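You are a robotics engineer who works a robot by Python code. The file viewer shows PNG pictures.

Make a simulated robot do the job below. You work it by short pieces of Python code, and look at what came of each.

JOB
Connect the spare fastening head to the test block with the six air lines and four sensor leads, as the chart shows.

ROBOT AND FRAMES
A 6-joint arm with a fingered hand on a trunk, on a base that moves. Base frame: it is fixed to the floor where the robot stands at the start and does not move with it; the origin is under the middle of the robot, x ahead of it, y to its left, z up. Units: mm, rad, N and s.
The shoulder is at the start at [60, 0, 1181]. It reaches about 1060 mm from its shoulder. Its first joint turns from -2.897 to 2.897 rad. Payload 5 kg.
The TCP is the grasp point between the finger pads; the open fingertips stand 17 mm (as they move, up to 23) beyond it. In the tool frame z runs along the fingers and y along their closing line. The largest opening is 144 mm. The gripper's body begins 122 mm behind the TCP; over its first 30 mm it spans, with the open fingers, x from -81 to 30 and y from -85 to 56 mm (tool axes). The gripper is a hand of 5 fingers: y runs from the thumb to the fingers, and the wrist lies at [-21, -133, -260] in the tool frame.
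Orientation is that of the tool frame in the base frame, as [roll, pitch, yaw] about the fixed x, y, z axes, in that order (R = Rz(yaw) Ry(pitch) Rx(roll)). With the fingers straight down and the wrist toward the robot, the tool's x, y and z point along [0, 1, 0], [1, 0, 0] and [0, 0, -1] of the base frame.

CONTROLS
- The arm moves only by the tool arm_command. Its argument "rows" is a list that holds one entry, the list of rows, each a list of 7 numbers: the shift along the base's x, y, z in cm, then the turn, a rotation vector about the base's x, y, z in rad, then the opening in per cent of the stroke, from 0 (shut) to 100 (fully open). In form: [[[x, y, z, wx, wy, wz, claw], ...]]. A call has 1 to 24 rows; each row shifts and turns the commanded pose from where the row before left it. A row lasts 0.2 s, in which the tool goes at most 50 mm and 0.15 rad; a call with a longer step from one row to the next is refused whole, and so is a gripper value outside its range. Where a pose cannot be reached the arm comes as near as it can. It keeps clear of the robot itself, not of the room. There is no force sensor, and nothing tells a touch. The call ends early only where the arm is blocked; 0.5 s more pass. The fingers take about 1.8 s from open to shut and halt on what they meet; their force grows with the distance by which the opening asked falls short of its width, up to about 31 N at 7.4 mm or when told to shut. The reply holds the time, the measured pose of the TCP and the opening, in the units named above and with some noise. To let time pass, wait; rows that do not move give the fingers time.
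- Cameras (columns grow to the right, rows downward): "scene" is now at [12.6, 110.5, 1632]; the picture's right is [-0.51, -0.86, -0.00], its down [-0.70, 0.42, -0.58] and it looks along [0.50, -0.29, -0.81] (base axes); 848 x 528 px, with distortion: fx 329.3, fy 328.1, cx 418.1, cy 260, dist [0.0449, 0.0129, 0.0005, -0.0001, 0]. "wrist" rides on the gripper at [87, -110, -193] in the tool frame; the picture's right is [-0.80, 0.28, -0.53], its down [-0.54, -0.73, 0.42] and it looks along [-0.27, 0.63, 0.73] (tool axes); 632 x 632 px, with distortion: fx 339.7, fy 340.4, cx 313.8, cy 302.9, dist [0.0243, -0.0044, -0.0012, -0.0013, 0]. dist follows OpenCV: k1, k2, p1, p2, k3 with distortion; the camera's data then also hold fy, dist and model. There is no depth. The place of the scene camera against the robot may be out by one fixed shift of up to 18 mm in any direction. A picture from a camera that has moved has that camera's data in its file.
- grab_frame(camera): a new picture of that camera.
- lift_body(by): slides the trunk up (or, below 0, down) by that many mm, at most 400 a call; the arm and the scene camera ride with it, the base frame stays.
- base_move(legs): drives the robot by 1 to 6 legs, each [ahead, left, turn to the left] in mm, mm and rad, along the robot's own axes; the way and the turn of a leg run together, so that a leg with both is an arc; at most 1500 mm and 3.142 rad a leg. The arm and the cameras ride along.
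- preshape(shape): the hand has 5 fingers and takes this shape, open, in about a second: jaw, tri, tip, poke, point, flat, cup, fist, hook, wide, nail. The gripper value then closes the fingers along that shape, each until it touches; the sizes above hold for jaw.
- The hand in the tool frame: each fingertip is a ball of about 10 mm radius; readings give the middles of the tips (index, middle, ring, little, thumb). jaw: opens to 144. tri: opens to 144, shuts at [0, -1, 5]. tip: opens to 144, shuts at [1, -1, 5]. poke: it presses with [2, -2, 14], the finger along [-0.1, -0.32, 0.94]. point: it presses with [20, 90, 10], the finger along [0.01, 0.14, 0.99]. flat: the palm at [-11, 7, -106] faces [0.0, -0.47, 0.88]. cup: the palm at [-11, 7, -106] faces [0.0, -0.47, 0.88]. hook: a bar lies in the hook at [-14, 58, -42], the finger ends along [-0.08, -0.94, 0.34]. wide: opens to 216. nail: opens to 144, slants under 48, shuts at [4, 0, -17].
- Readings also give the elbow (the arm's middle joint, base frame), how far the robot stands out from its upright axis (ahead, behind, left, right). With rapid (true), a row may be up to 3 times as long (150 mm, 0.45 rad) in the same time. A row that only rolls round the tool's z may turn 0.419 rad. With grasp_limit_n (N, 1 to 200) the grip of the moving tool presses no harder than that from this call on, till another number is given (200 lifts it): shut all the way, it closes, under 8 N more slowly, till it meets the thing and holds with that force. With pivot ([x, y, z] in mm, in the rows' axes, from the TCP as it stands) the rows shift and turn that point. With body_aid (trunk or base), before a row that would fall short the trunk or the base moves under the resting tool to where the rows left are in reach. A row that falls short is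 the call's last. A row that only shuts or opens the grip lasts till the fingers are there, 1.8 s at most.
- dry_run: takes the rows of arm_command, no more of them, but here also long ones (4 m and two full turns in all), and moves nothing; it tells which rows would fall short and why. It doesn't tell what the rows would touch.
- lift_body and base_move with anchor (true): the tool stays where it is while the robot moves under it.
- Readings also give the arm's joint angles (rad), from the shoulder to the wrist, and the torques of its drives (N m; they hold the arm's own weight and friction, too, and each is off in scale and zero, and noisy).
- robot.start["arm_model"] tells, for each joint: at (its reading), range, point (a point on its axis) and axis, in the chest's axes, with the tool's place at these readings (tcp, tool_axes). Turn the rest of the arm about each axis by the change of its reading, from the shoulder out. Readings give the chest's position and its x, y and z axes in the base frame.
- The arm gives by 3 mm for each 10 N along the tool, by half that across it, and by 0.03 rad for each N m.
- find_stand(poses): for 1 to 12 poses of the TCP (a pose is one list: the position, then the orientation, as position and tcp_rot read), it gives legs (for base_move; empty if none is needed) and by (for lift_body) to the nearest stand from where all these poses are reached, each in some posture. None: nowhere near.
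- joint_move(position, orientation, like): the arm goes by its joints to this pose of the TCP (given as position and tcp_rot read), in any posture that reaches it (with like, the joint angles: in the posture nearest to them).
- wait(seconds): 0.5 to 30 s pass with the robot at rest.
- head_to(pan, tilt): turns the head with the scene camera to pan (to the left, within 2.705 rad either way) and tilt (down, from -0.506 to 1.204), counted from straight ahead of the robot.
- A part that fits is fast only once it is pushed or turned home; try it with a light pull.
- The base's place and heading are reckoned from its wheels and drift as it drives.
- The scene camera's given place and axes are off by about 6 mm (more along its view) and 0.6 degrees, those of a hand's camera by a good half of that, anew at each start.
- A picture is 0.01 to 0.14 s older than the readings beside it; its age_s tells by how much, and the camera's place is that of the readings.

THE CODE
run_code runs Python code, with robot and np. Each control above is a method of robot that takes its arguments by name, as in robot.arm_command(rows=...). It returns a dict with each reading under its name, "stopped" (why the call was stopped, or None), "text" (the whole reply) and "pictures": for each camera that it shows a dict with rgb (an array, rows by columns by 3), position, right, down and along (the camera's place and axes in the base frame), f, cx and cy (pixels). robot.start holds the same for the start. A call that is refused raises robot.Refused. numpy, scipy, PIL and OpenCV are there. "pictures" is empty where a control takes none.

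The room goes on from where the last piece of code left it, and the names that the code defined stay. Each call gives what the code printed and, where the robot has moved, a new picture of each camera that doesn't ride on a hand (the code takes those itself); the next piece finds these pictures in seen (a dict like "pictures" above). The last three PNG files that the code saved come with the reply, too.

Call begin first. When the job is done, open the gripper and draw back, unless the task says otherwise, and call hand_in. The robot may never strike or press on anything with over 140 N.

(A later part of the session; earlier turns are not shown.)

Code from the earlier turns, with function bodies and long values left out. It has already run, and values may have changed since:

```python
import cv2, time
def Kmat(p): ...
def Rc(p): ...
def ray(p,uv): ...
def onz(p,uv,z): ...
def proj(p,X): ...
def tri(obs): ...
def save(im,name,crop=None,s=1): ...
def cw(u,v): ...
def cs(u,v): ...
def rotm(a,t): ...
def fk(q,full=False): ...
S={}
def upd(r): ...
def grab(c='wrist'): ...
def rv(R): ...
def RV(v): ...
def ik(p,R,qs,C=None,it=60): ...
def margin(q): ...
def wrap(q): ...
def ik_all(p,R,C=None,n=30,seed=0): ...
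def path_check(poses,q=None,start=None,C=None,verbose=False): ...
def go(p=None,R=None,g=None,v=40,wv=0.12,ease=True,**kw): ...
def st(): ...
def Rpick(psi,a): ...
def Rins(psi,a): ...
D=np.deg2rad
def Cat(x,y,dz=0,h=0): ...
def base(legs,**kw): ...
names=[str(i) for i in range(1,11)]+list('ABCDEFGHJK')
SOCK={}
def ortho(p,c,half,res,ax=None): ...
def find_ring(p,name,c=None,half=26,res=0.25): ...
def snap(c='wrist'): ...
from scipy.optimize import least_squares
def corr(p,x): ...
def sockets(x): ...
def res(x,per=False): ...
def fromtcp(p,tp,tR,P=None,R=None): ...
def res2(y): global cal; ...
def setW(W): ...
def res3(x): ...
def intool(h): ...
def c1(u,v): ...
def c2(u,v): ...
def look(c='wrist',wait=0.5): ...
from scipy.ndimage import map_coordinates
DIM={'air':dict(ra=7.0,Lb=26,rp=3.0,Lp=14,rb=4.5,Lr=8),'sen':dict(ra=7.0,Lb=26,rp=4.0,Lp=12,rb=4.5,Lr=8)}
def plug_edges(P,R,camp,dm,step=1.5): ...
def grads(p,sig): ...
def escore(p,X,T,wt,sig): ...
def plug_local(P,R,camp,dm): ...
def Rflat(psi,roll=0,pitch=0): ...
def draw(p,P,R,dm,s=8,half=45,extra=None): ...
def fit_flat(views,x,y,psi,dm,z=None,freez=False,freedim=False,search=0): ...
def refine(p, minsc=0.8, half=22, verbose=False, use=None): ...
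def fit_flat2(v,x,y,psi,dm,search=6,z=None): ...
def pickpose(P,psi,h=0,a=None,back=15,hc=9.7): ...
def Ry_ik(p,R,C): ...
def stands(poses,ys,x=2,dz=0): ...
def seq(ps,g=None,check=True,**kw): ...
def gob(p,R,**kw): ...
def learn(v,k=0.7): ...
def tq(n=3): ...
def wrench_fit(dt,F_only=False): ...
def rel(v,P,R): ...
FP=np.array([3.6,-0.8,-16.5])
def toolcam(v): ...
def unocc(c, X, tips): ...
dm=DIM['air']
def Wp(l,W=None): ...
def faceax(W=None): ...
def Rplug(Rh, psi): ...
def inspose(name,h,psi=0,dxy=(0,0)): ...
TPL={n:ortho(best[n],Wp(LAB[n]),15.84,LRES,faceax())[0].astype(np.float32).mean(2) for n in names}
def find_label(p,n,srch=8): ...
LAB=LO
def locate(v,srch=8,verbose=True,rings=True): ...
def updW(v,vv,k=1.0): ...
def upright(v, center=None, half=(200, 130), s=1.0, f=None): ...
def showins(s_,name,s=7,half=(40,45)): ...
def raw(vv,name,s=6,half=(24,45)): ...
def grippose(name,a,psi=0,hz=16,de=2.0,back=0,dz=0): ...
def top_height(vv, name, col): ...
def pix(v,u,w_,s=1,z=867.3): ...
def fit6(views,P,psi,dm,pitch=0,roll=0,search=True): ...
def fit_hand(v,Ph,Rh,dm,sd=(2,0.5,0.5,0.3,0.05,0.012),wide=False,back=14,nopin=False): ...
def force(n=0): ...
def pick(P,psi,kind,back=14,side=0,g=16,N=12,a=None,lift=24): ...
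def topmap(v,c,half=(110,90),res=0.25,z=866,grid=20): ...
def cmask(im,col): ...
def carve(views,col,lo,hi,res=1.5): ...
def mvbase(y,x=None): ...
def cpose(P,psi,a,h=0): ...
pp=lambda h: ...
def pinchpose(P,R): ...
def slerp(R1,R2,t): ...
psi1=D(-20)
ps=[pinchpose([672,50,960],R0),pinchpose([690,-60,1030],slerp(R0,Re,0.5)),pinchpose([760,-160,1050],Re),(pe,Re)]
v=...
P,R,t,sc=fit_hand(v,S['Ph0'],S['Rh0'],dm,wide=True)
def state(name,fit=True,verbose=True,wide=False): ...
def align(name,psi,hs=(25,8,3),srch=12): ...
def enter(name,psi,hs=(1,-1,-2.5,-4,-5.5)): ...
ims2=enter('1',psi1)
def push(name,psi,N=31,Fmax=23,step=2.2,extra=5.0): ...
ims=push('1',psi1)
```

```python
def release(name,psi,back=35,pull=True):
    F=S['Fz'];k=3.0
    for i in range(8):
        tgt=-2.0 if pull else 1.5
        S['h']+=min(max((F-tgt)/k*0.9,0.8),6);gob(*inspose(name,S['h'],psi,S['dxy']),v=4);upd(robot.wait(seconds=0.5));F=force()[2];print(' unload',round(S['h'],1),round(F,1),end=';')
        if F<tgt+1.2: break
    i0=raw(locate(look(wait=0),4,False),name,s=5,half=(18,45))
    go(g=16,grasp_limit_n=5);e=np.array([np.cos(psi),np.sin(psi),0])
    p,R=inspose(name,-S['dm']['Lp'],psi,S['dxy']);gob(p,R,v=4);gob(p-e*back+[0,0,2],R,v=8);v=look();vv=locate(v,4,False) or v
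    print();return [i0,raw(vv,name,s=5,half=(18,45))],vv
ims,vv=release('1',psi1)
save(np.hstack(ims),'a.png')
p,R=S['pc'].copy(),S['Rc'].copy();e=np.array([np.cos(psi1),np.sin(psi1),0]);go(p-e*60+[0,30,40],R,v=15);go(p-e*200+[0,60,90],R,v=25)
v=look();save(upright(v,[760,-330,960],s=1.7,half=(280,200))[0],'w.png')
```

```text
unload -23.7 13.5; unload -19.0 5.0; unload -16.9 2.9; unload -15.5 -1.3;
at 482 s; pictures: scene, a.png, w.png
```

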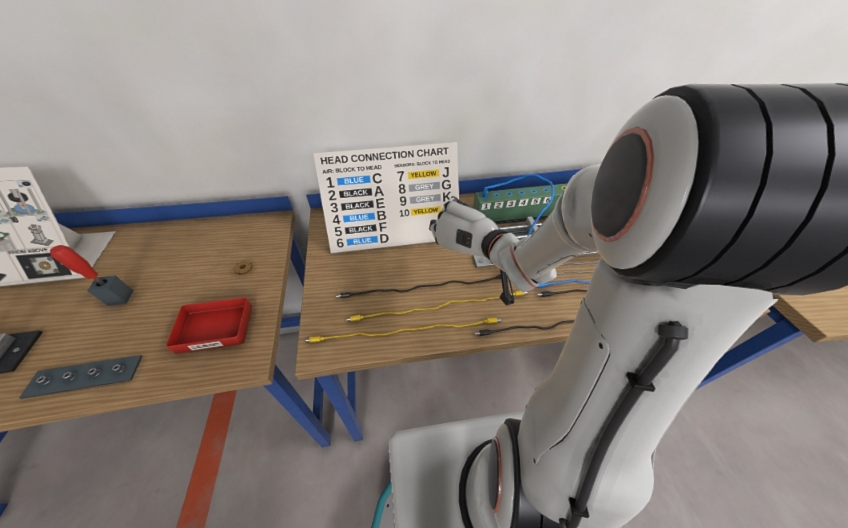

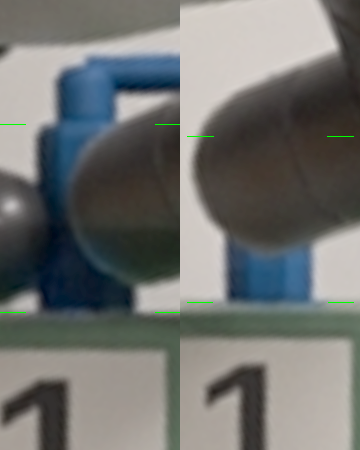

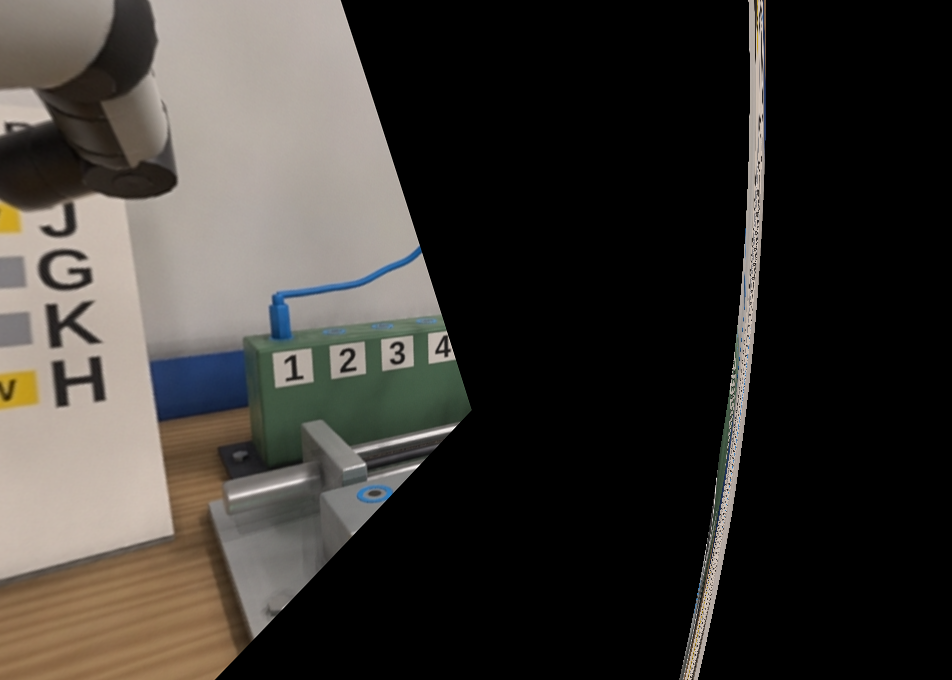

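```python
go([560,-170,1120],Rins(D(-10),D(50)))
mvbase(-330)
ps=[(np.array([560,-470,1120.]),Rpick(D(100),D(25))),(np.array([600,-560,1100.]),Rins(D(5),D(45)))]
print(path_check(ps,verbose=True))
seq(ps[:1]);va=look();x=locate(va,14);updW(va,x);va=locate(va);seq(ps[1:]);vb=locate(look())
save(np.hstack([va['rgb'],vb['rgb']]),'w.png',s=1.4)
```

```text
[3.7, -340.0, 0.012]
[ 0.646  0.19   0.     1.912 -1.912 -1.212  2.333] 0.65 120.9 0.0
[ 0.787  0.379  0.     1.783 -1.664 -1.586  0.455] 0.78 115.0 0.0
{'q': array([ 0.787,  0.379,  0.   ,  1.783, -1.664, -1.586,  0.455]), 'margin': np.float64(0.45), 'smin': np.float64(115.0), 'err': np.float64(0.0), 'jump': np.float64(0.11)}
 loc 1 2 r2 3 r3 5 r5 r6 rA rB rD rE rF [ 0.067  4.234  0.642  0.448 -0.643 -2.189] res 0.06
 loc 1 2 r2 3 r3 5 r5 r6 rA rB rD rE rF [-0.016  0.018  0.656  0.396 -0.658 -0.046] res 0.06
 loc 1 2 3 4 5 6 7 8 9 r9 10 r10 C D rD E rE F rF G rG H rH J rJ K rK [-0.673 -0.974 -0.421  1.198 -0.766 -0.678] res 0.13
at 496 s; pictures: scene, w.png
```

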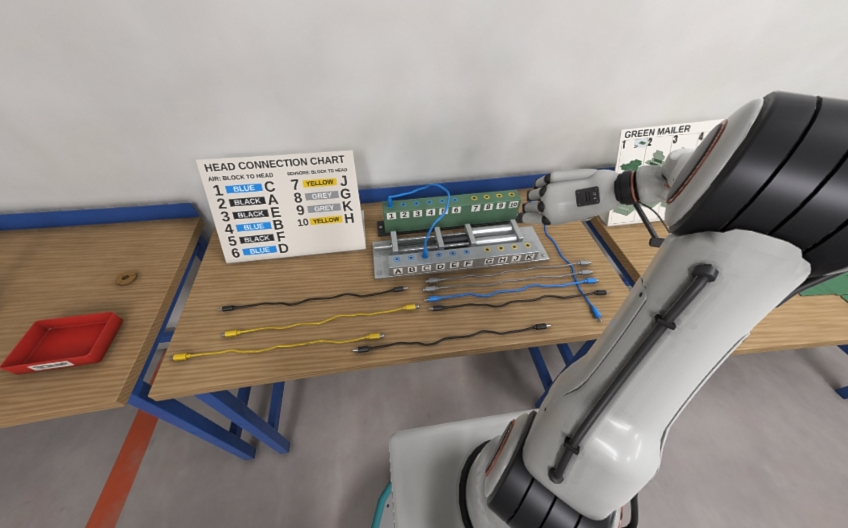

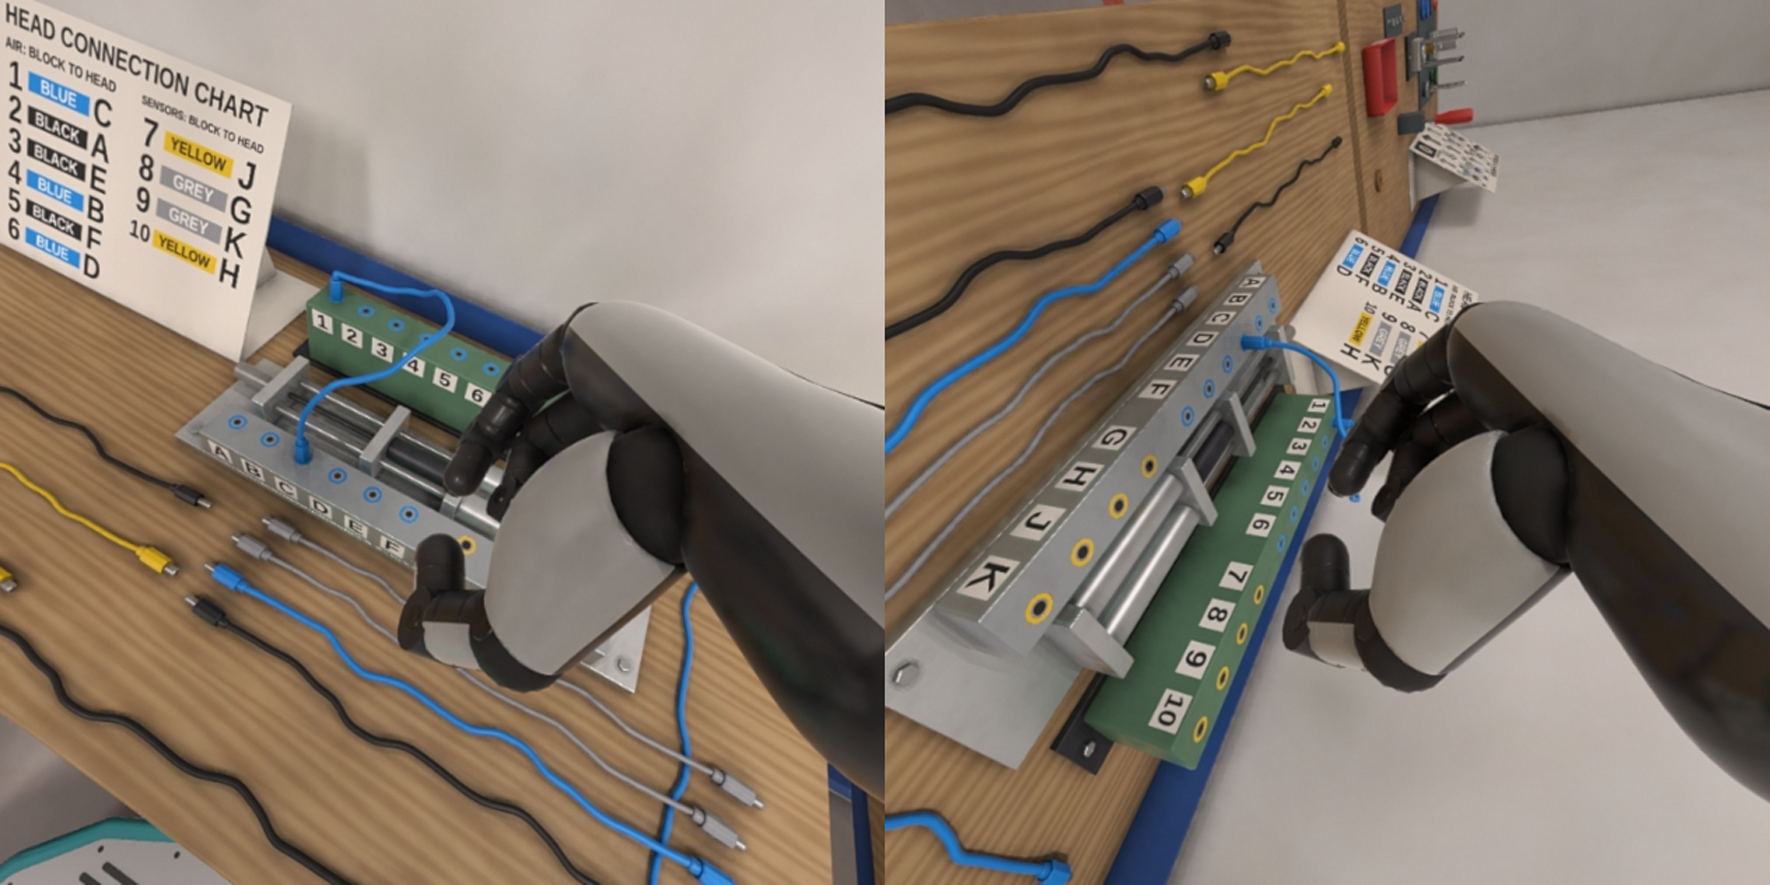

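```python
def scene_cal(p,x0=np.zeros(6),srch=22):
    x=x0.copy()
    for it in range(2):
        c=corr(p,x);oo=[]
        for n in names:
            tp=TPL[n];TPL[n]=cv2.GaussianBlur(tp,(0,0),6)
            f=find_label(c,n,srch if it==0 else 6);TPL[n]=tp
            if f and f[2]>0.72: oo.append((n,f[0]))
        X=np.array([Wp(LAB[o[0]]) for o in oo]);U=np.array([o[1] for o in oo])
        s=least_squares(lambda e:np.r_[(proj(corr(p,e),X)-U).ravel()/0.3,e/np.array([10,10,12,.01,.01,.01])],x,loss='cauchy',x_scale=[1,1,1,.001,.001,.001]);x=s.x
        print([o[0] for o in oo],x,np.median(np.abs(s.fun[:-6]))*0.3)
    return x
sc0=grab('scene');SX=scene_cal(sc0)
def scene(): return corr(grab('scene'),SX)
sc=scene()
def cm2(im,col):
    f=im.astype(np.float32);r,g,b=f[...,0],f[...,1],f[...,2]
    return cv2.dilate(((b>r*1.5)&(b>95)&(g>r*1.15)).astype(np.uint8),np.ones((2,2),np.uint8))>0
# trace: pixels of the loop in the first wrist view, depth from the scene view
tr_w=np.array([(301,425),(312,400),(335,385),(375,376),(410,358),(440,335),(450,315),(443,297),(420,292),(395,291),(365,279),(338,274)])/1.4
save(sc,'a.png',(370,165,490,285),8)
for uv in tr_w:
    d=ray(va,uv);zs=np.arange(940,1100,2);X=va['position']+d*((zs-va['position'][2])/d[2])[:,None];u=proj(sc,X)
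    f=sc['rgb'].astype(float);bl=(f[...,2]-f[...,0])*(f[...,2]>110);val=map_coordinates(bl,[u[:,1],u[:,0]],order=1)
    print(uv.round(),[X[i].round() for i in range(1,len(zs)-1) if val[i]>45 and val[i]>=val[i-1] and val[i]>val[i+1]])
```

```text
['1', '2', '3', '4', '5', '6', '7', '8', '9', '10'] [ -6.521  10.371 -11.487  -0.006  -0.003  -0.001] 0.02251553525604777
['1', '2', '3', '4', '5', '6', '7', '8', '9', '10', 'A', 'B', 'C', 'D', 'E', 'F', 'G', 'H', 'J', 'K'] [-10.346   9.981 -10.294  -0.006   0.      0.   ] 0.038682469545449294
[215. 304.] [array([ 665., -295.,  962.])]
[223. 286.] [array([ 672., -305.,  998.]), array([ 670., -307., 1002.])]
[239. 275.] [array([ 683., -323., 1020.])]
[268. 269.] [array([ 702., -351., 1032.])]
[293. 256.] [array([ 734., -368., 1038.])]
[314. 239.] [array([ 771., -379., 1044.])]
[321. 225.] [array([ 810., -371., 1038.])]
[316. 212.] [array([ 936., -315.,  956.]), array([ 900., -328.,  984.]), array([ 893., -331.,  990.]), array([ 875., -337., 1004.]), array([ 854., -345., 1020.]), array([ 826., -355., 1042.])]
[300. 209.] [array([ 909., -293.,  970.]), array([ 874., -309.,  998.]), array([ 851., -318., 1016.]), array([ 776., -351., 1076.])]
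[282. 208.] [array([ 896., -265.,  966.]), array([ 869., -279.,  988.]), array([ 865., -281.,  992.]), array([ 836., -296., 1016.])]
[261. 199.] [array([ 905., -216.,  956.]), array([ 888., -226.,  970.]), array([ 874., -234.,  982.]), array([ 840., -255., 1010.]), array([ 812., -272., 1034.]), array([ 800., -279., 1044.]), array([ 773., -295., 1066.])]
[241. 196.] [array([ 848., -214.,  994.]), array([ 832., -225., 1008.]), array([ 808., -241., 1028.]), array([ 785., -258., 1048.]), array([ 764., -272., 1066.])]
at 496 s; pictures: a.png
```

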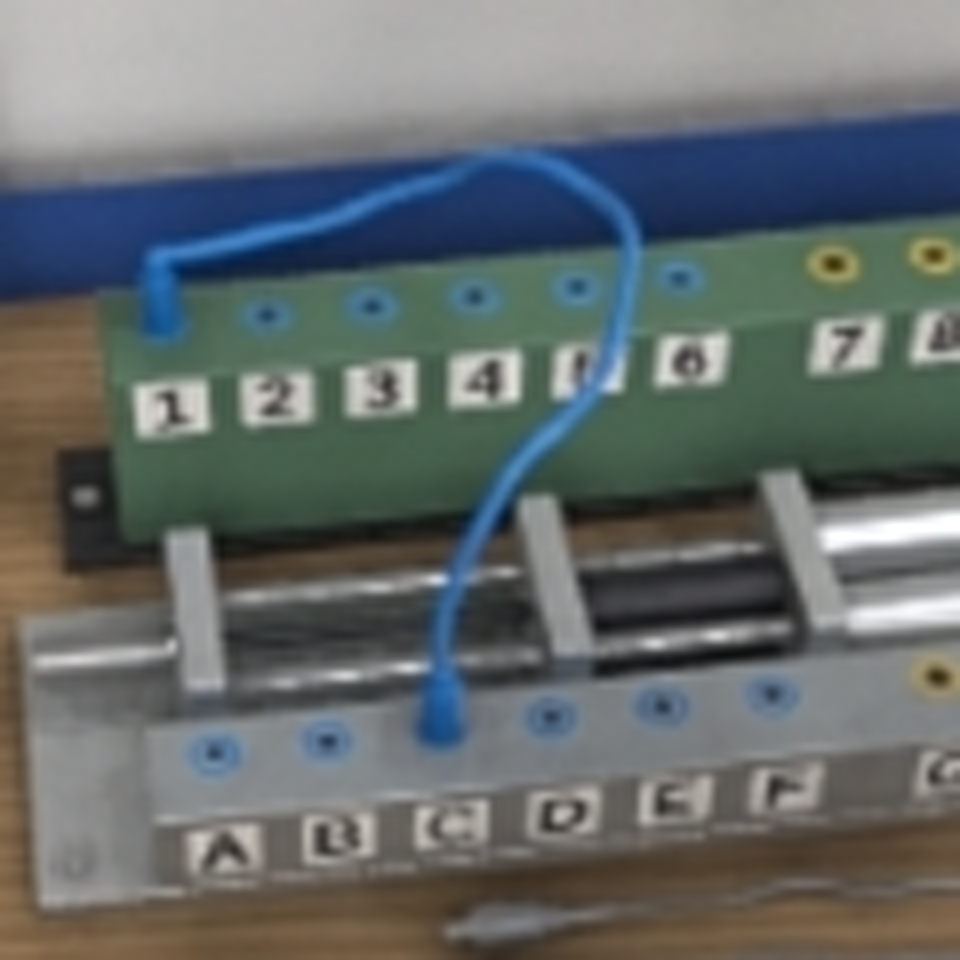

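```python
Ct=SOCK['C']+[0,0,34];Bt=SOCK['1']+[0,0,34];u=(Bt-Ct)/np.linalg.norm(Bt-Ct);Ap=np.array([771,-378,1044.])
def arcpt(ang): return Ct+RV(-u*ang)@(Ap-Ct)
for a in (0,30,60,90,120,140): print(a,arcpt(D(a)))
ac=D(0)
ps=[cpose(Ap,D(175),ac,90),cpose(Ap,D(175),ac,-16)]+[cpose(arcpt(D(a)),D(175+a*0.33),ac,-14) for a in (25,50,75,100,120,135)]
print(path_check([(np.array([620,-480,1160.]),Rpick(D(150),D(20)))]+ps,verbose=True))
```

```text
0 [ 771. -378. 1044.]
30 [ 736.857 -331.373 1092.291]
60 [ 703.194 -265.552 1106.654]
90 [ 679.03  -198.175 1083.239]
120 [ 670.841 -147.294 1028.322]
140 [ 675.542 -129.576  981.236]
[ 0.505  0.669  0.     1.086 -1.776 -2.076  2.396] 0.61 73.0 0.0
[ 0.25   1.111  0.     0.365 -1.743 -2.157  2.256] 0.33 14.7 0.0
[ 0.25   1.072  0.     0.695 -1.931 -1.818  1.901] 0.66 44.4 0.0
[ 0.199  0.954  0.     0.797 -1.902 -1.91   1.882] 0.76 51.8 0.0
[ 0.12   0.857  0.     0.917 -1.902 -1.936  1.829] 0.88 60.4 0.0
[ 0.026  0.815  0.     1.004 -1.922 -1.922  1.757] 0.94 66.6 0.0
[-0.066  0.848  0.     1.026 -1.948 -1.898  1.672] 0.91 68.1 0.0
[-0.124  0.931  0.     0.98  -1.967 -1.896  1.605] 0.9 64.6 0.0
[-0.154  1.024  0.     0.9   -1.975 -1.919  1.565] 0.87 58.5 0.0
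{'q': array([-0.154,  1.024,  0.   ,  0.9  , -1.975, -1.919,  1.565]), 'margin': np.float64(0.33), 'smin': np.float64(14.7), 'err': np.float64(0.0), 'jump': np.float64(0.22)}
at 496 s; pictures: none, as the robot has not moved
```

```python
seq([(np.array([640,-480,1150.]),Rpick(D(140),D(15))),cpose(Ap,D(160),ac,50)],g=30);v=look();learn(v,1);i0=v['rgb'][180:520,120:460]
gob(*cpose(Ap,D(160),ac,10),v=10);v=look();i1=v['rgb'][180:520,120:460]
gob(*cpose(Ap,D(160),ac,-18),v=8);v=look();i2=v['rgb'][180:520,120:460]
save(np.hstack([i0,i1,i2]),'a.png',s=1.6)
```

```text
at 506 s; pictures: scene, a.png
```

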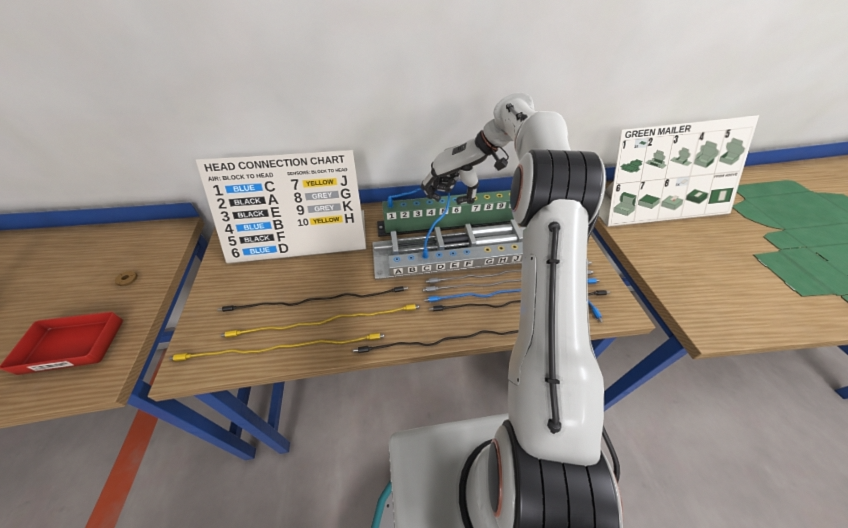

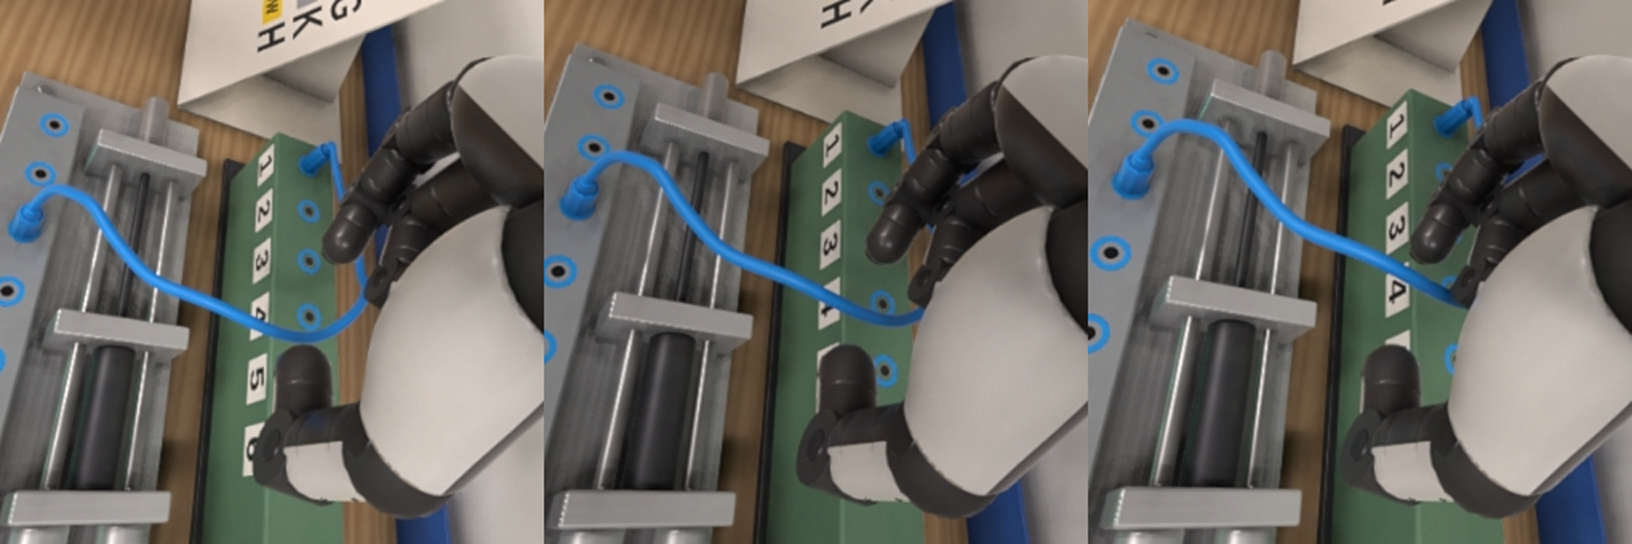

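```python
ac=D(-22)
ps=[cpose(arcpt(D(a)),D(160+a*0.45),ac,-10) for a in (0,25,50,75,100,118,132)]
print(path_check(ps,verbose=False))
gob(*ps[0],v=8,wv=0.06);v=look();i0=v['rgb'][180:520,120:460]
go(g=0,grasp_limit_n=3);v=look();print(v['tips'][[0,4]]);i1=v['rgb'][180:520,120:460]
gob(*ps[1],v=12);v=look();i2=v['rgb'][180:520,120:460]
save(np.hstack([i0,i1,i2]),'a.png',s=1.6)
```

```text
{'q': array([-0.076,  0.757,  0.   ,  1.367, -1.933, -1.49 ,  0.927]), 'margin': np.float64(0.81), 'smin': np.float64(78.3), 'err': np.float64(0.0), 'jump': np.float64(0.17)}
[[  6.1   7.3 -14.6]
 [  3.4 -12.  -17.3]]
at 513 s; pictures: scene, a.png
```

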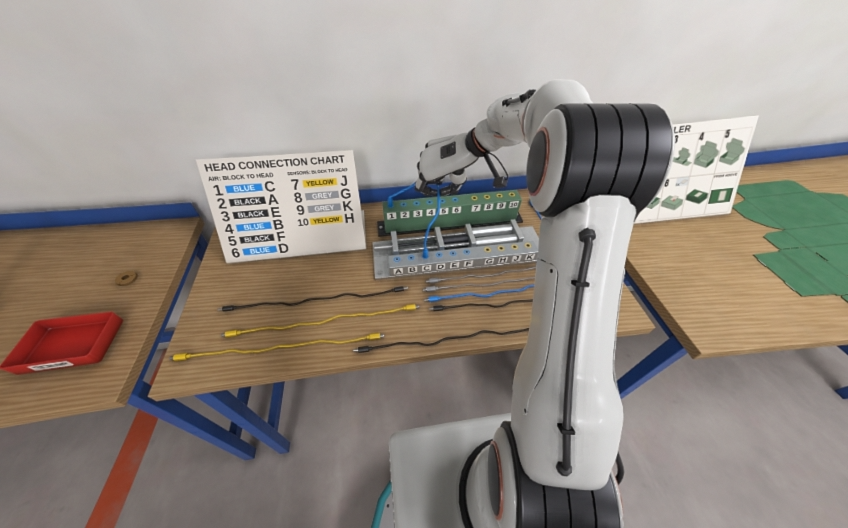

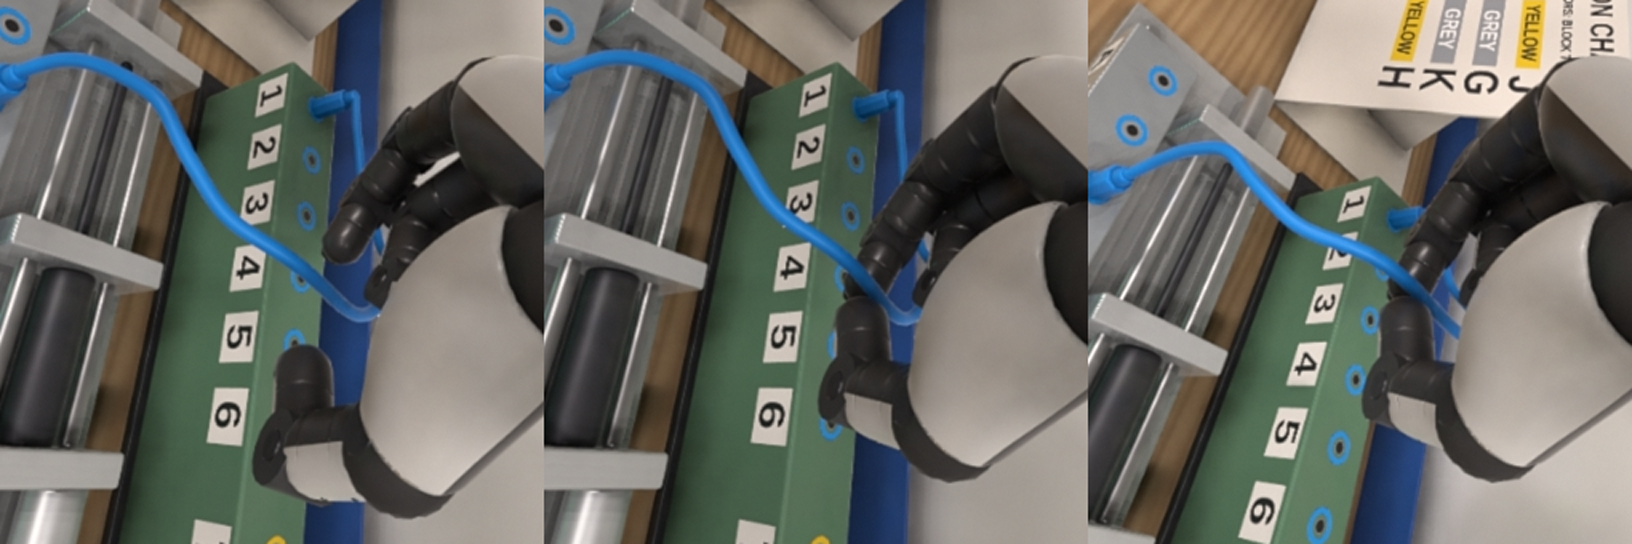

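```python
for p,R in ps[2:]: gob(p,R,v=14,wv=0.07)
v=look();i0=v['rgb'][150:520,100:470];s0=scene()
go(g=31);v=look();i1=v['rgb'][150:520,100:470]
save(np.hstack([i0,i1]),'a.png',s=1.6)
```

```text
at 528 s; pictures: scene, a.png
```

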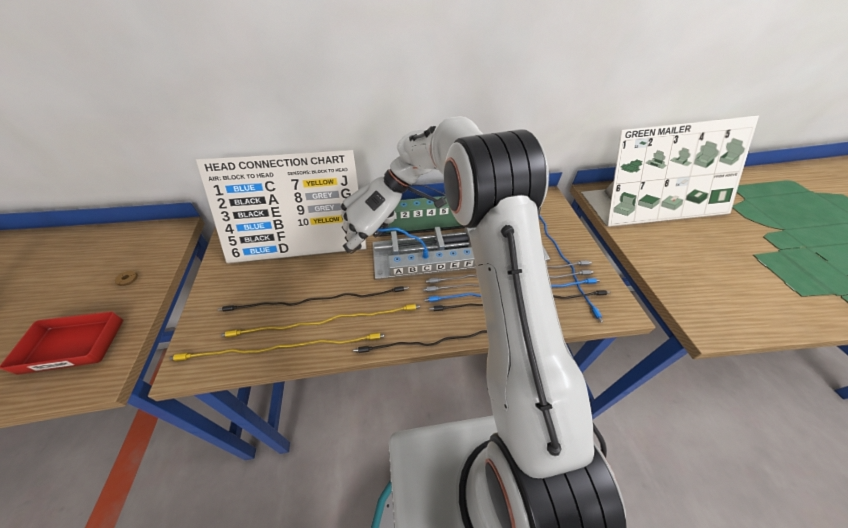

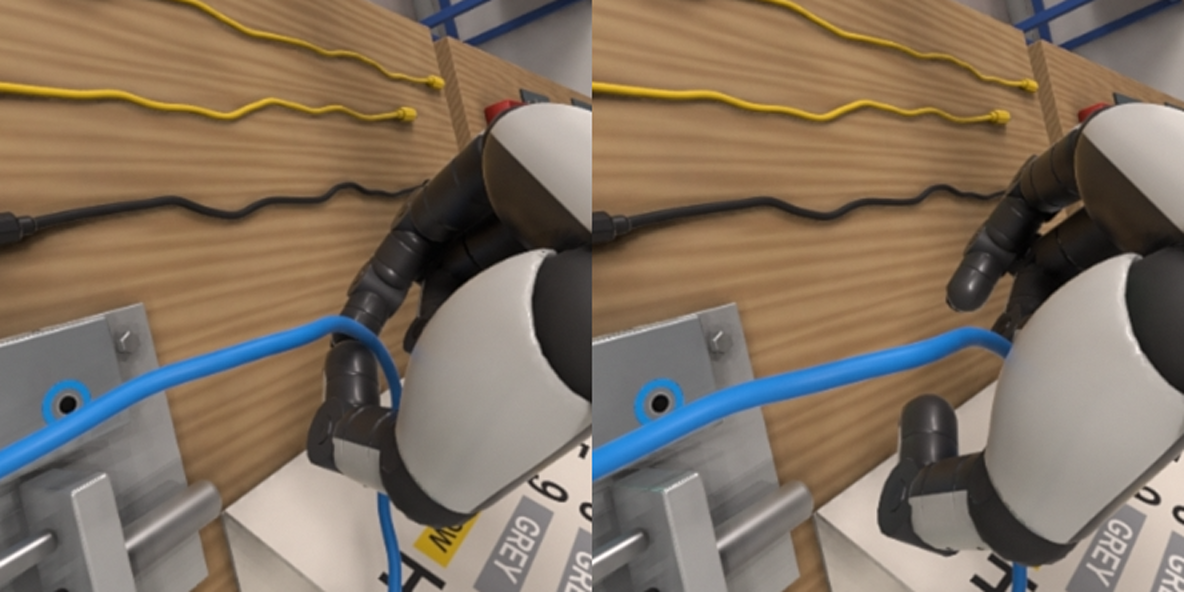

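```python
p,R=ps[-1];ims=[]
for dz in (25,55,100):
    gob(p+[0,0,dz],R,v=10);v=look();ims.append(v['rgb'][150:560,100:470])
save(np.hstack(ims),'a.png',s=1.4)
```

```text
at 534 s; pictures: scene, a.png
```

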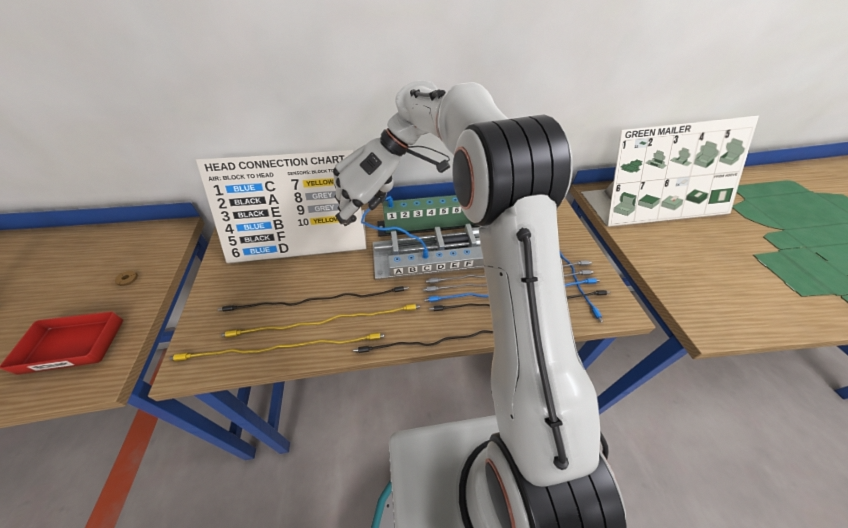

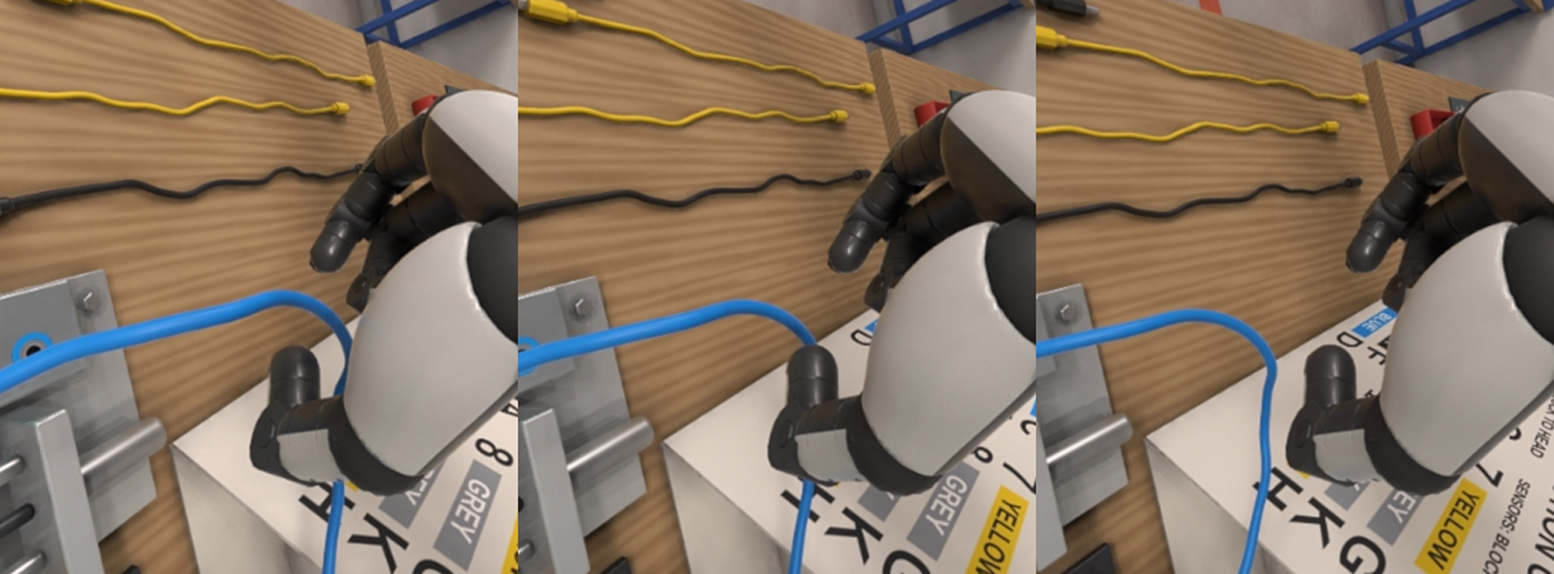

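```python
ac=D(-15)
seq([cpose([560,-220,1090],D(195),ac),cpose([545,-370,960],D(180),ac)],g=16)
v=look();learn(v,1);save(topmap(v,[520,-300],(130,130),0.3),'a.png')
for nm,kind,x,y in [('K2','air',507,-298),('B2','air',539,-289),('G2','sen',573,-289),('G1','sen',600,-301)]:
    P,ps_,sc=fit_flat2(v,x,y+3,D(90),DIM[kind],search=6);print(nm,P,np.rad2deg(ps_),sc)
```

```text
K2 [ 506.97  -293.239  867.3  ] 86.86171762257923 109.0046040182951
B2 [ 538.876 -285.383  867.3  ] 89.02981506454753 114.62134193786662
G2 [ 573.323 -284.677  867.3  ] 88.56237180329897 91.7442298360556
G1 [ 602.704 -296.831  867.3  ] 89.51530130231887 109.46746186907836
at 538 s; pictures: scene, a.png
```

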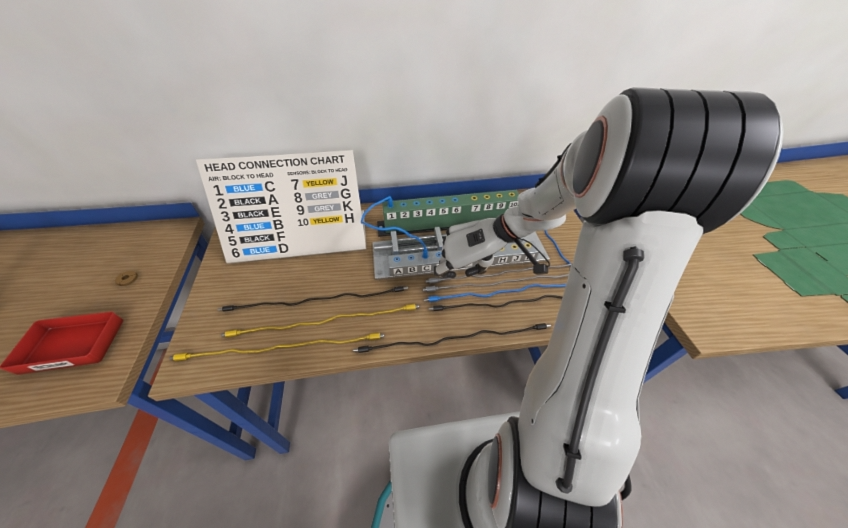

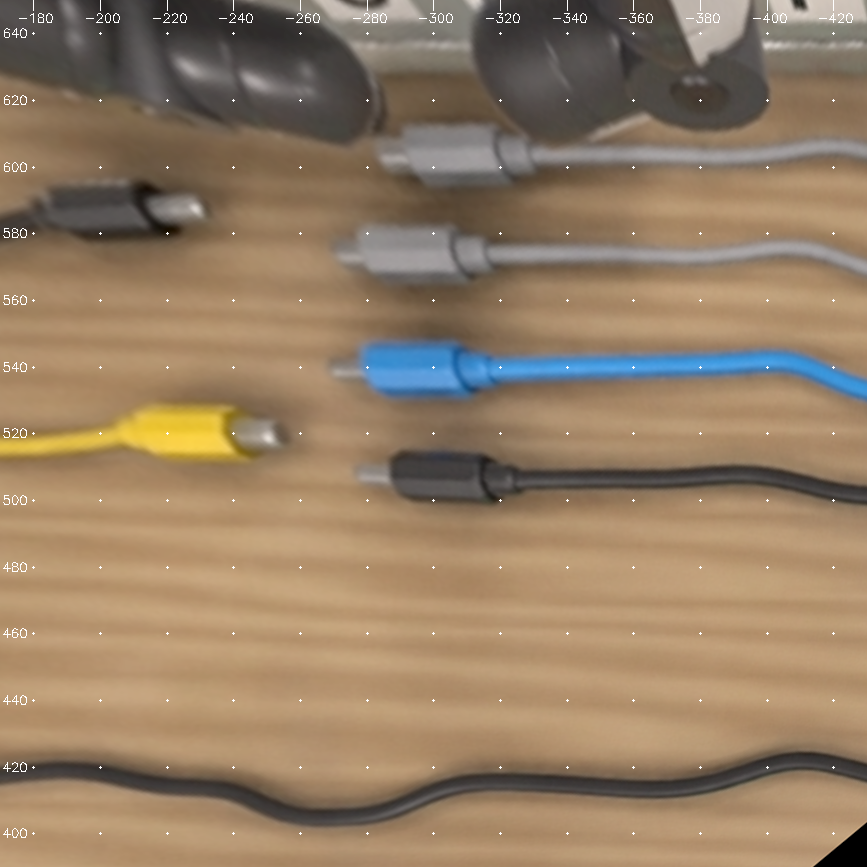

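```python
def bpose(x,y,h,psi=D(180),a=D(-15)):
    R=Rpick(psi,a);return np.array([x,y,S['zt']+9.7+h])-R@FP,R
def sweep(x0,y0,x1,y1,psi=D(180),a=D(-15),h=3.2):
    c=path_check([bpose(x0,y0,35,psi,a),bpose(x0,y0,h,psi,a),bpose(x1,y1,h,psi,a)]);assert c['margin']>0.04 and c['smin']>20,c
    gob(*bpose(x0,y0,35,psi,a),g=2,v=20,grasp_limit_n=3);gob(*bpose(x0,y0,20,psi,a),v=8);v=look();learn(v,0.8);S['t0']=tq(1)
    for hh in (12,7,h):
        gob(*bpose(x0,y0,hh,psi,a),v=4);upd(robot.wait(seconds=0.5));F=force();print(hh,F.round(1),end=';')
        if F[2]>6: print('blocked');gob(*bpose(x0,y0,35,psi,a),v=8);return False
    gob(*bpose(x1,y1,h,psi,a),v=5);print(force().round(1));gob(*bpose(x1,y1,35,psi,a),v=8);return True
sweep(522,-310,457,-310)
gob(*bpose(540,-330,45),v=15);v=look();i0=topmap(v,[500,-320],(100,100),0.4)
sweep(555.5,-303,532,-303)
gob(*bpose(550,-350,70),v=15);v=look();save(np.hstack([i0,topmap(v,[500,-320],(100,100),0.4)]),'a.png')
```

```text
12 [0.2 0.1 0.2];7 [ 1.  -0.3  0. ];3.2 [ 0.7  0.  -0.4];[ 2.7 -1.7  2.2]
12 [ 0.4  0.5 -0.7];7 [ 0.7  0.6 -0.5];3.2 [ 0.9  0.6 -0.4];[ 1.4 -0.5  1.3]
at 565 s; pictures: scene, a.png
```

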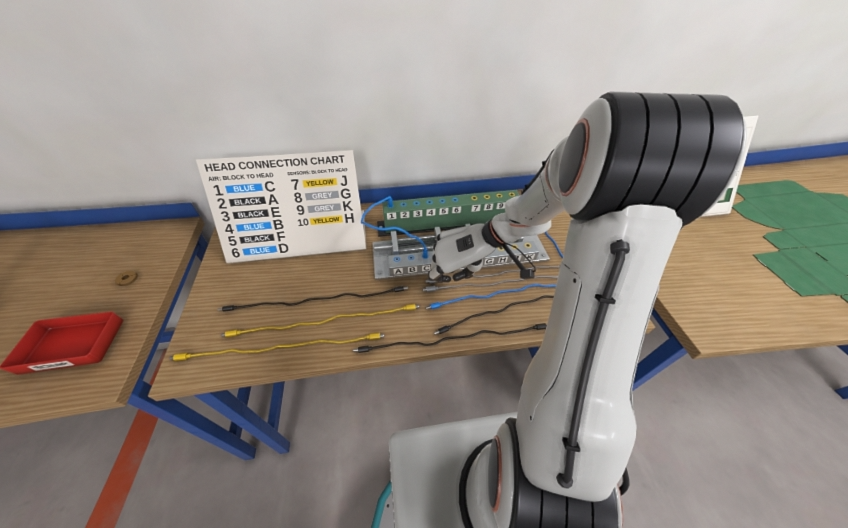

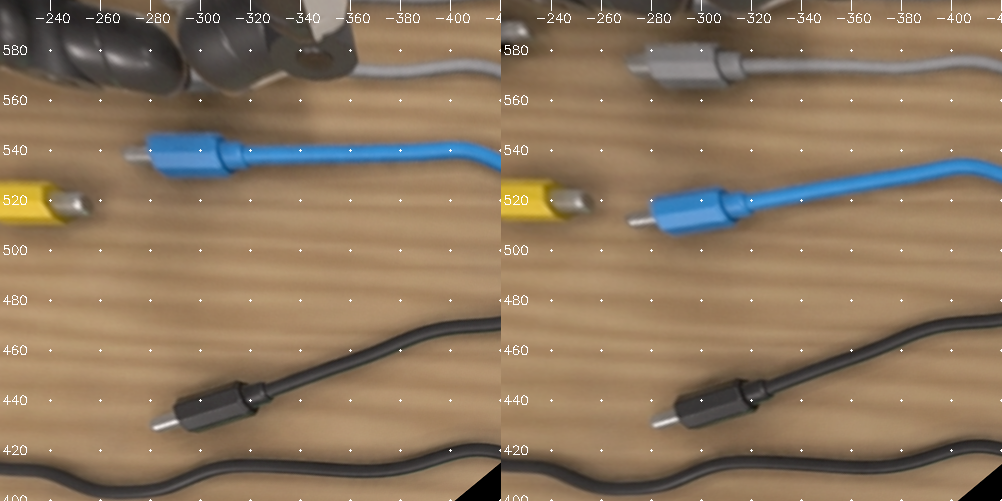

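```python
def lookfit(x,y,psi,kind,h=35,back=60,search=6,pre=None):
    P=np.array([x,y,867.3]);ps=(pre or [])+[pickpose(P,psi,h+45,back=back),pickpose(P,psi,h,back=back)]
    seq(ps,g=16,v=30);v=look();learn(v,1);P,psi,sc=fit_flat2(v,x,y,psi,DIM[kind],search=search);print('plug',P,round(np.rad2deg(psi),1),round(sc))
    S['lv']=v;return P,psi,draw(v,P,Rflat(psi),DIM[kind],s=6,half=40)
Pb,psb,i0=lookfit(514,-286,D(99),'air');save(i0,'b.png')
print(pick(Pb,psb,'air',back=14))
```

```text
plug [ 512.708 -286.216  867.3  ] 97.7 131
 h 8 [ 0.927 -1.358  0.892] [ 1.115  0.559 -0.942]
 h 4 [ 0.622 -0.594  1.107] [ 1.056  0.488 -1.143]
 h 2 [ 1.088 -0.388  0.737] [ 1.662  0.823 -1.752]
 h 0.7 [0.75  0.021 0.428] [1.273 1.913 0.152]
 h -0.6 [0.636 0.084 1.36 ] [1.786 2.483 1.679]
 h -2 [ 0.821 -1.545  2.467] [2.328 3.535 5.086]
 shut 11.4 [  5.2  13.3 -17.2] [  4.1 -18.  -19.6] [2.343 2.242 2.034]
 table fit [-1.037 -0.297  0.     0.189  0.006  1.553] 134 [15.447 -2.442 -7.704] [ 0.892 -0.028  0.451]
 lifted 8.1 [  5.3  13.2 -16.1] [  3.3 -17.  -18.1] [ 0.138  0.538 -0.356 -1.344 -1.149 -0.   ] 104
True
at 584 s; pictures: scene, b.png, a.png
```

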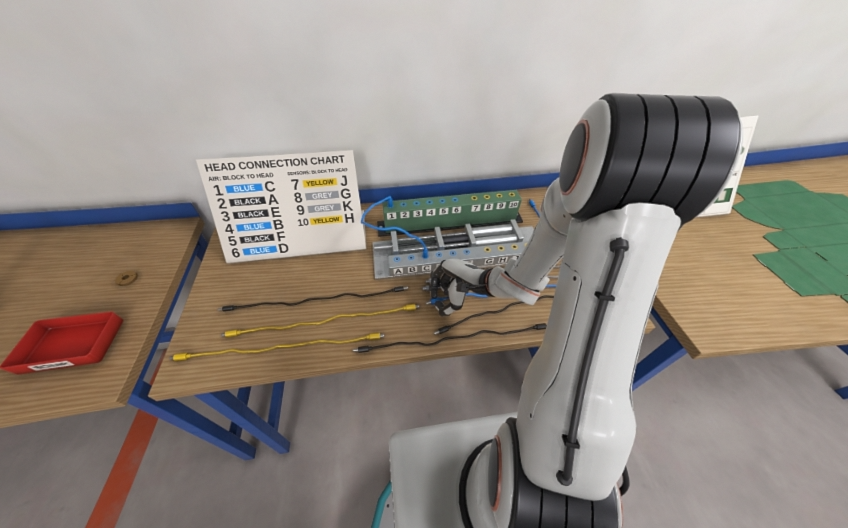

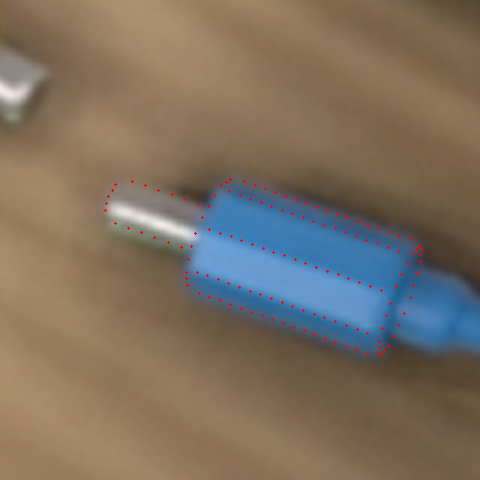

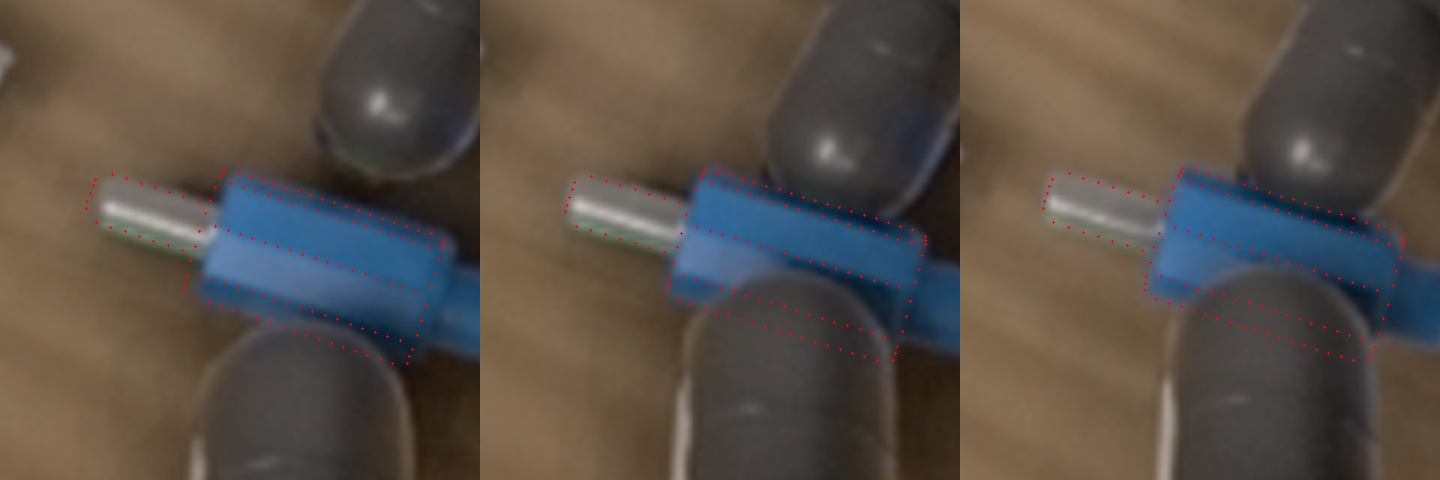

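```python
psi1=D(-28)
pe,Re=inspose('B',22,psi1,(-45,10));R0=S['Rc'].copy()
ps=[pinchpose([540,-290,945],R0),pinchpose([585,-265,975],slerp(R0,Re,0.5)),(pe,Re),inspose('B',22,psi1),inspose('B',-25,psi1)]
print(path_check(ps,verbose=True));stands(ps[2:],[-340,-250,-150,-50])
```

```text
[ 0.291  0.345  0.     2.333 -1.303 -0.715  1.568] 0.23 71.8 0.0
[-0.03   0.194  0.     2.44  -0.319 -0.5   -0.007] 0.13 51.5 0.0
[-0.241  0.46   0.     2.484  0.391 -1.223 -0.939] 0.08 93.1 0.0
[-0.182  0.508  0.     2.366  0.298 -1.136 -0.953] 0.2 99.5 0.0
[-0.182  0.657  0.     2.32   0.34  -1.263 -0.913] 0.25 101.5 0.0
{'q': array([-0.182,  0.657,  0.   ,  2.32 ,  0.34 , -1.263, -0.913]), 'margin': np.float64(0.07), 'smin': np.float64(47.7), 'err': np.float64(0.0), 'jump': np.float64(0.21)}
-340 [(0.09, 94), (0.21, 100), (0.26, 102)] [-0.2    0.662  0.     2.311  0.346 -1.256 -0.917]
-250 [(0.06, 91), (0.19, 97), (0.24, 100)] [ 0.055  0.657  0.     2.329  0.081 -1.279 -0.865]
-150 [(0.12, 95), (0.25, 98), (0.29, 103)] [ 0.33   0.674  0.     2.274 -0.227 -1.262 -0.804]
-50 [(0.25, 103), (0.38, 102), (0.42, 107)] [ 0.561  0.718  0.     2.147 -0.517 -1.228 -0.706]
at 584 s; pictures: none, as the robot has not moved
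```

```python
seq(ps[:3],v=20,wv=0.08);v=look();print(v['width'],v['tips'][[0,4]].ravel())
save(upright(v,s=1.7,half=(260,170))[0],'w.png')
```

```text
5.3 [  5.4  12.5 -15.3   3.6 -17.4 -18.7]
at 593 s; pictures: scene, w.png
```

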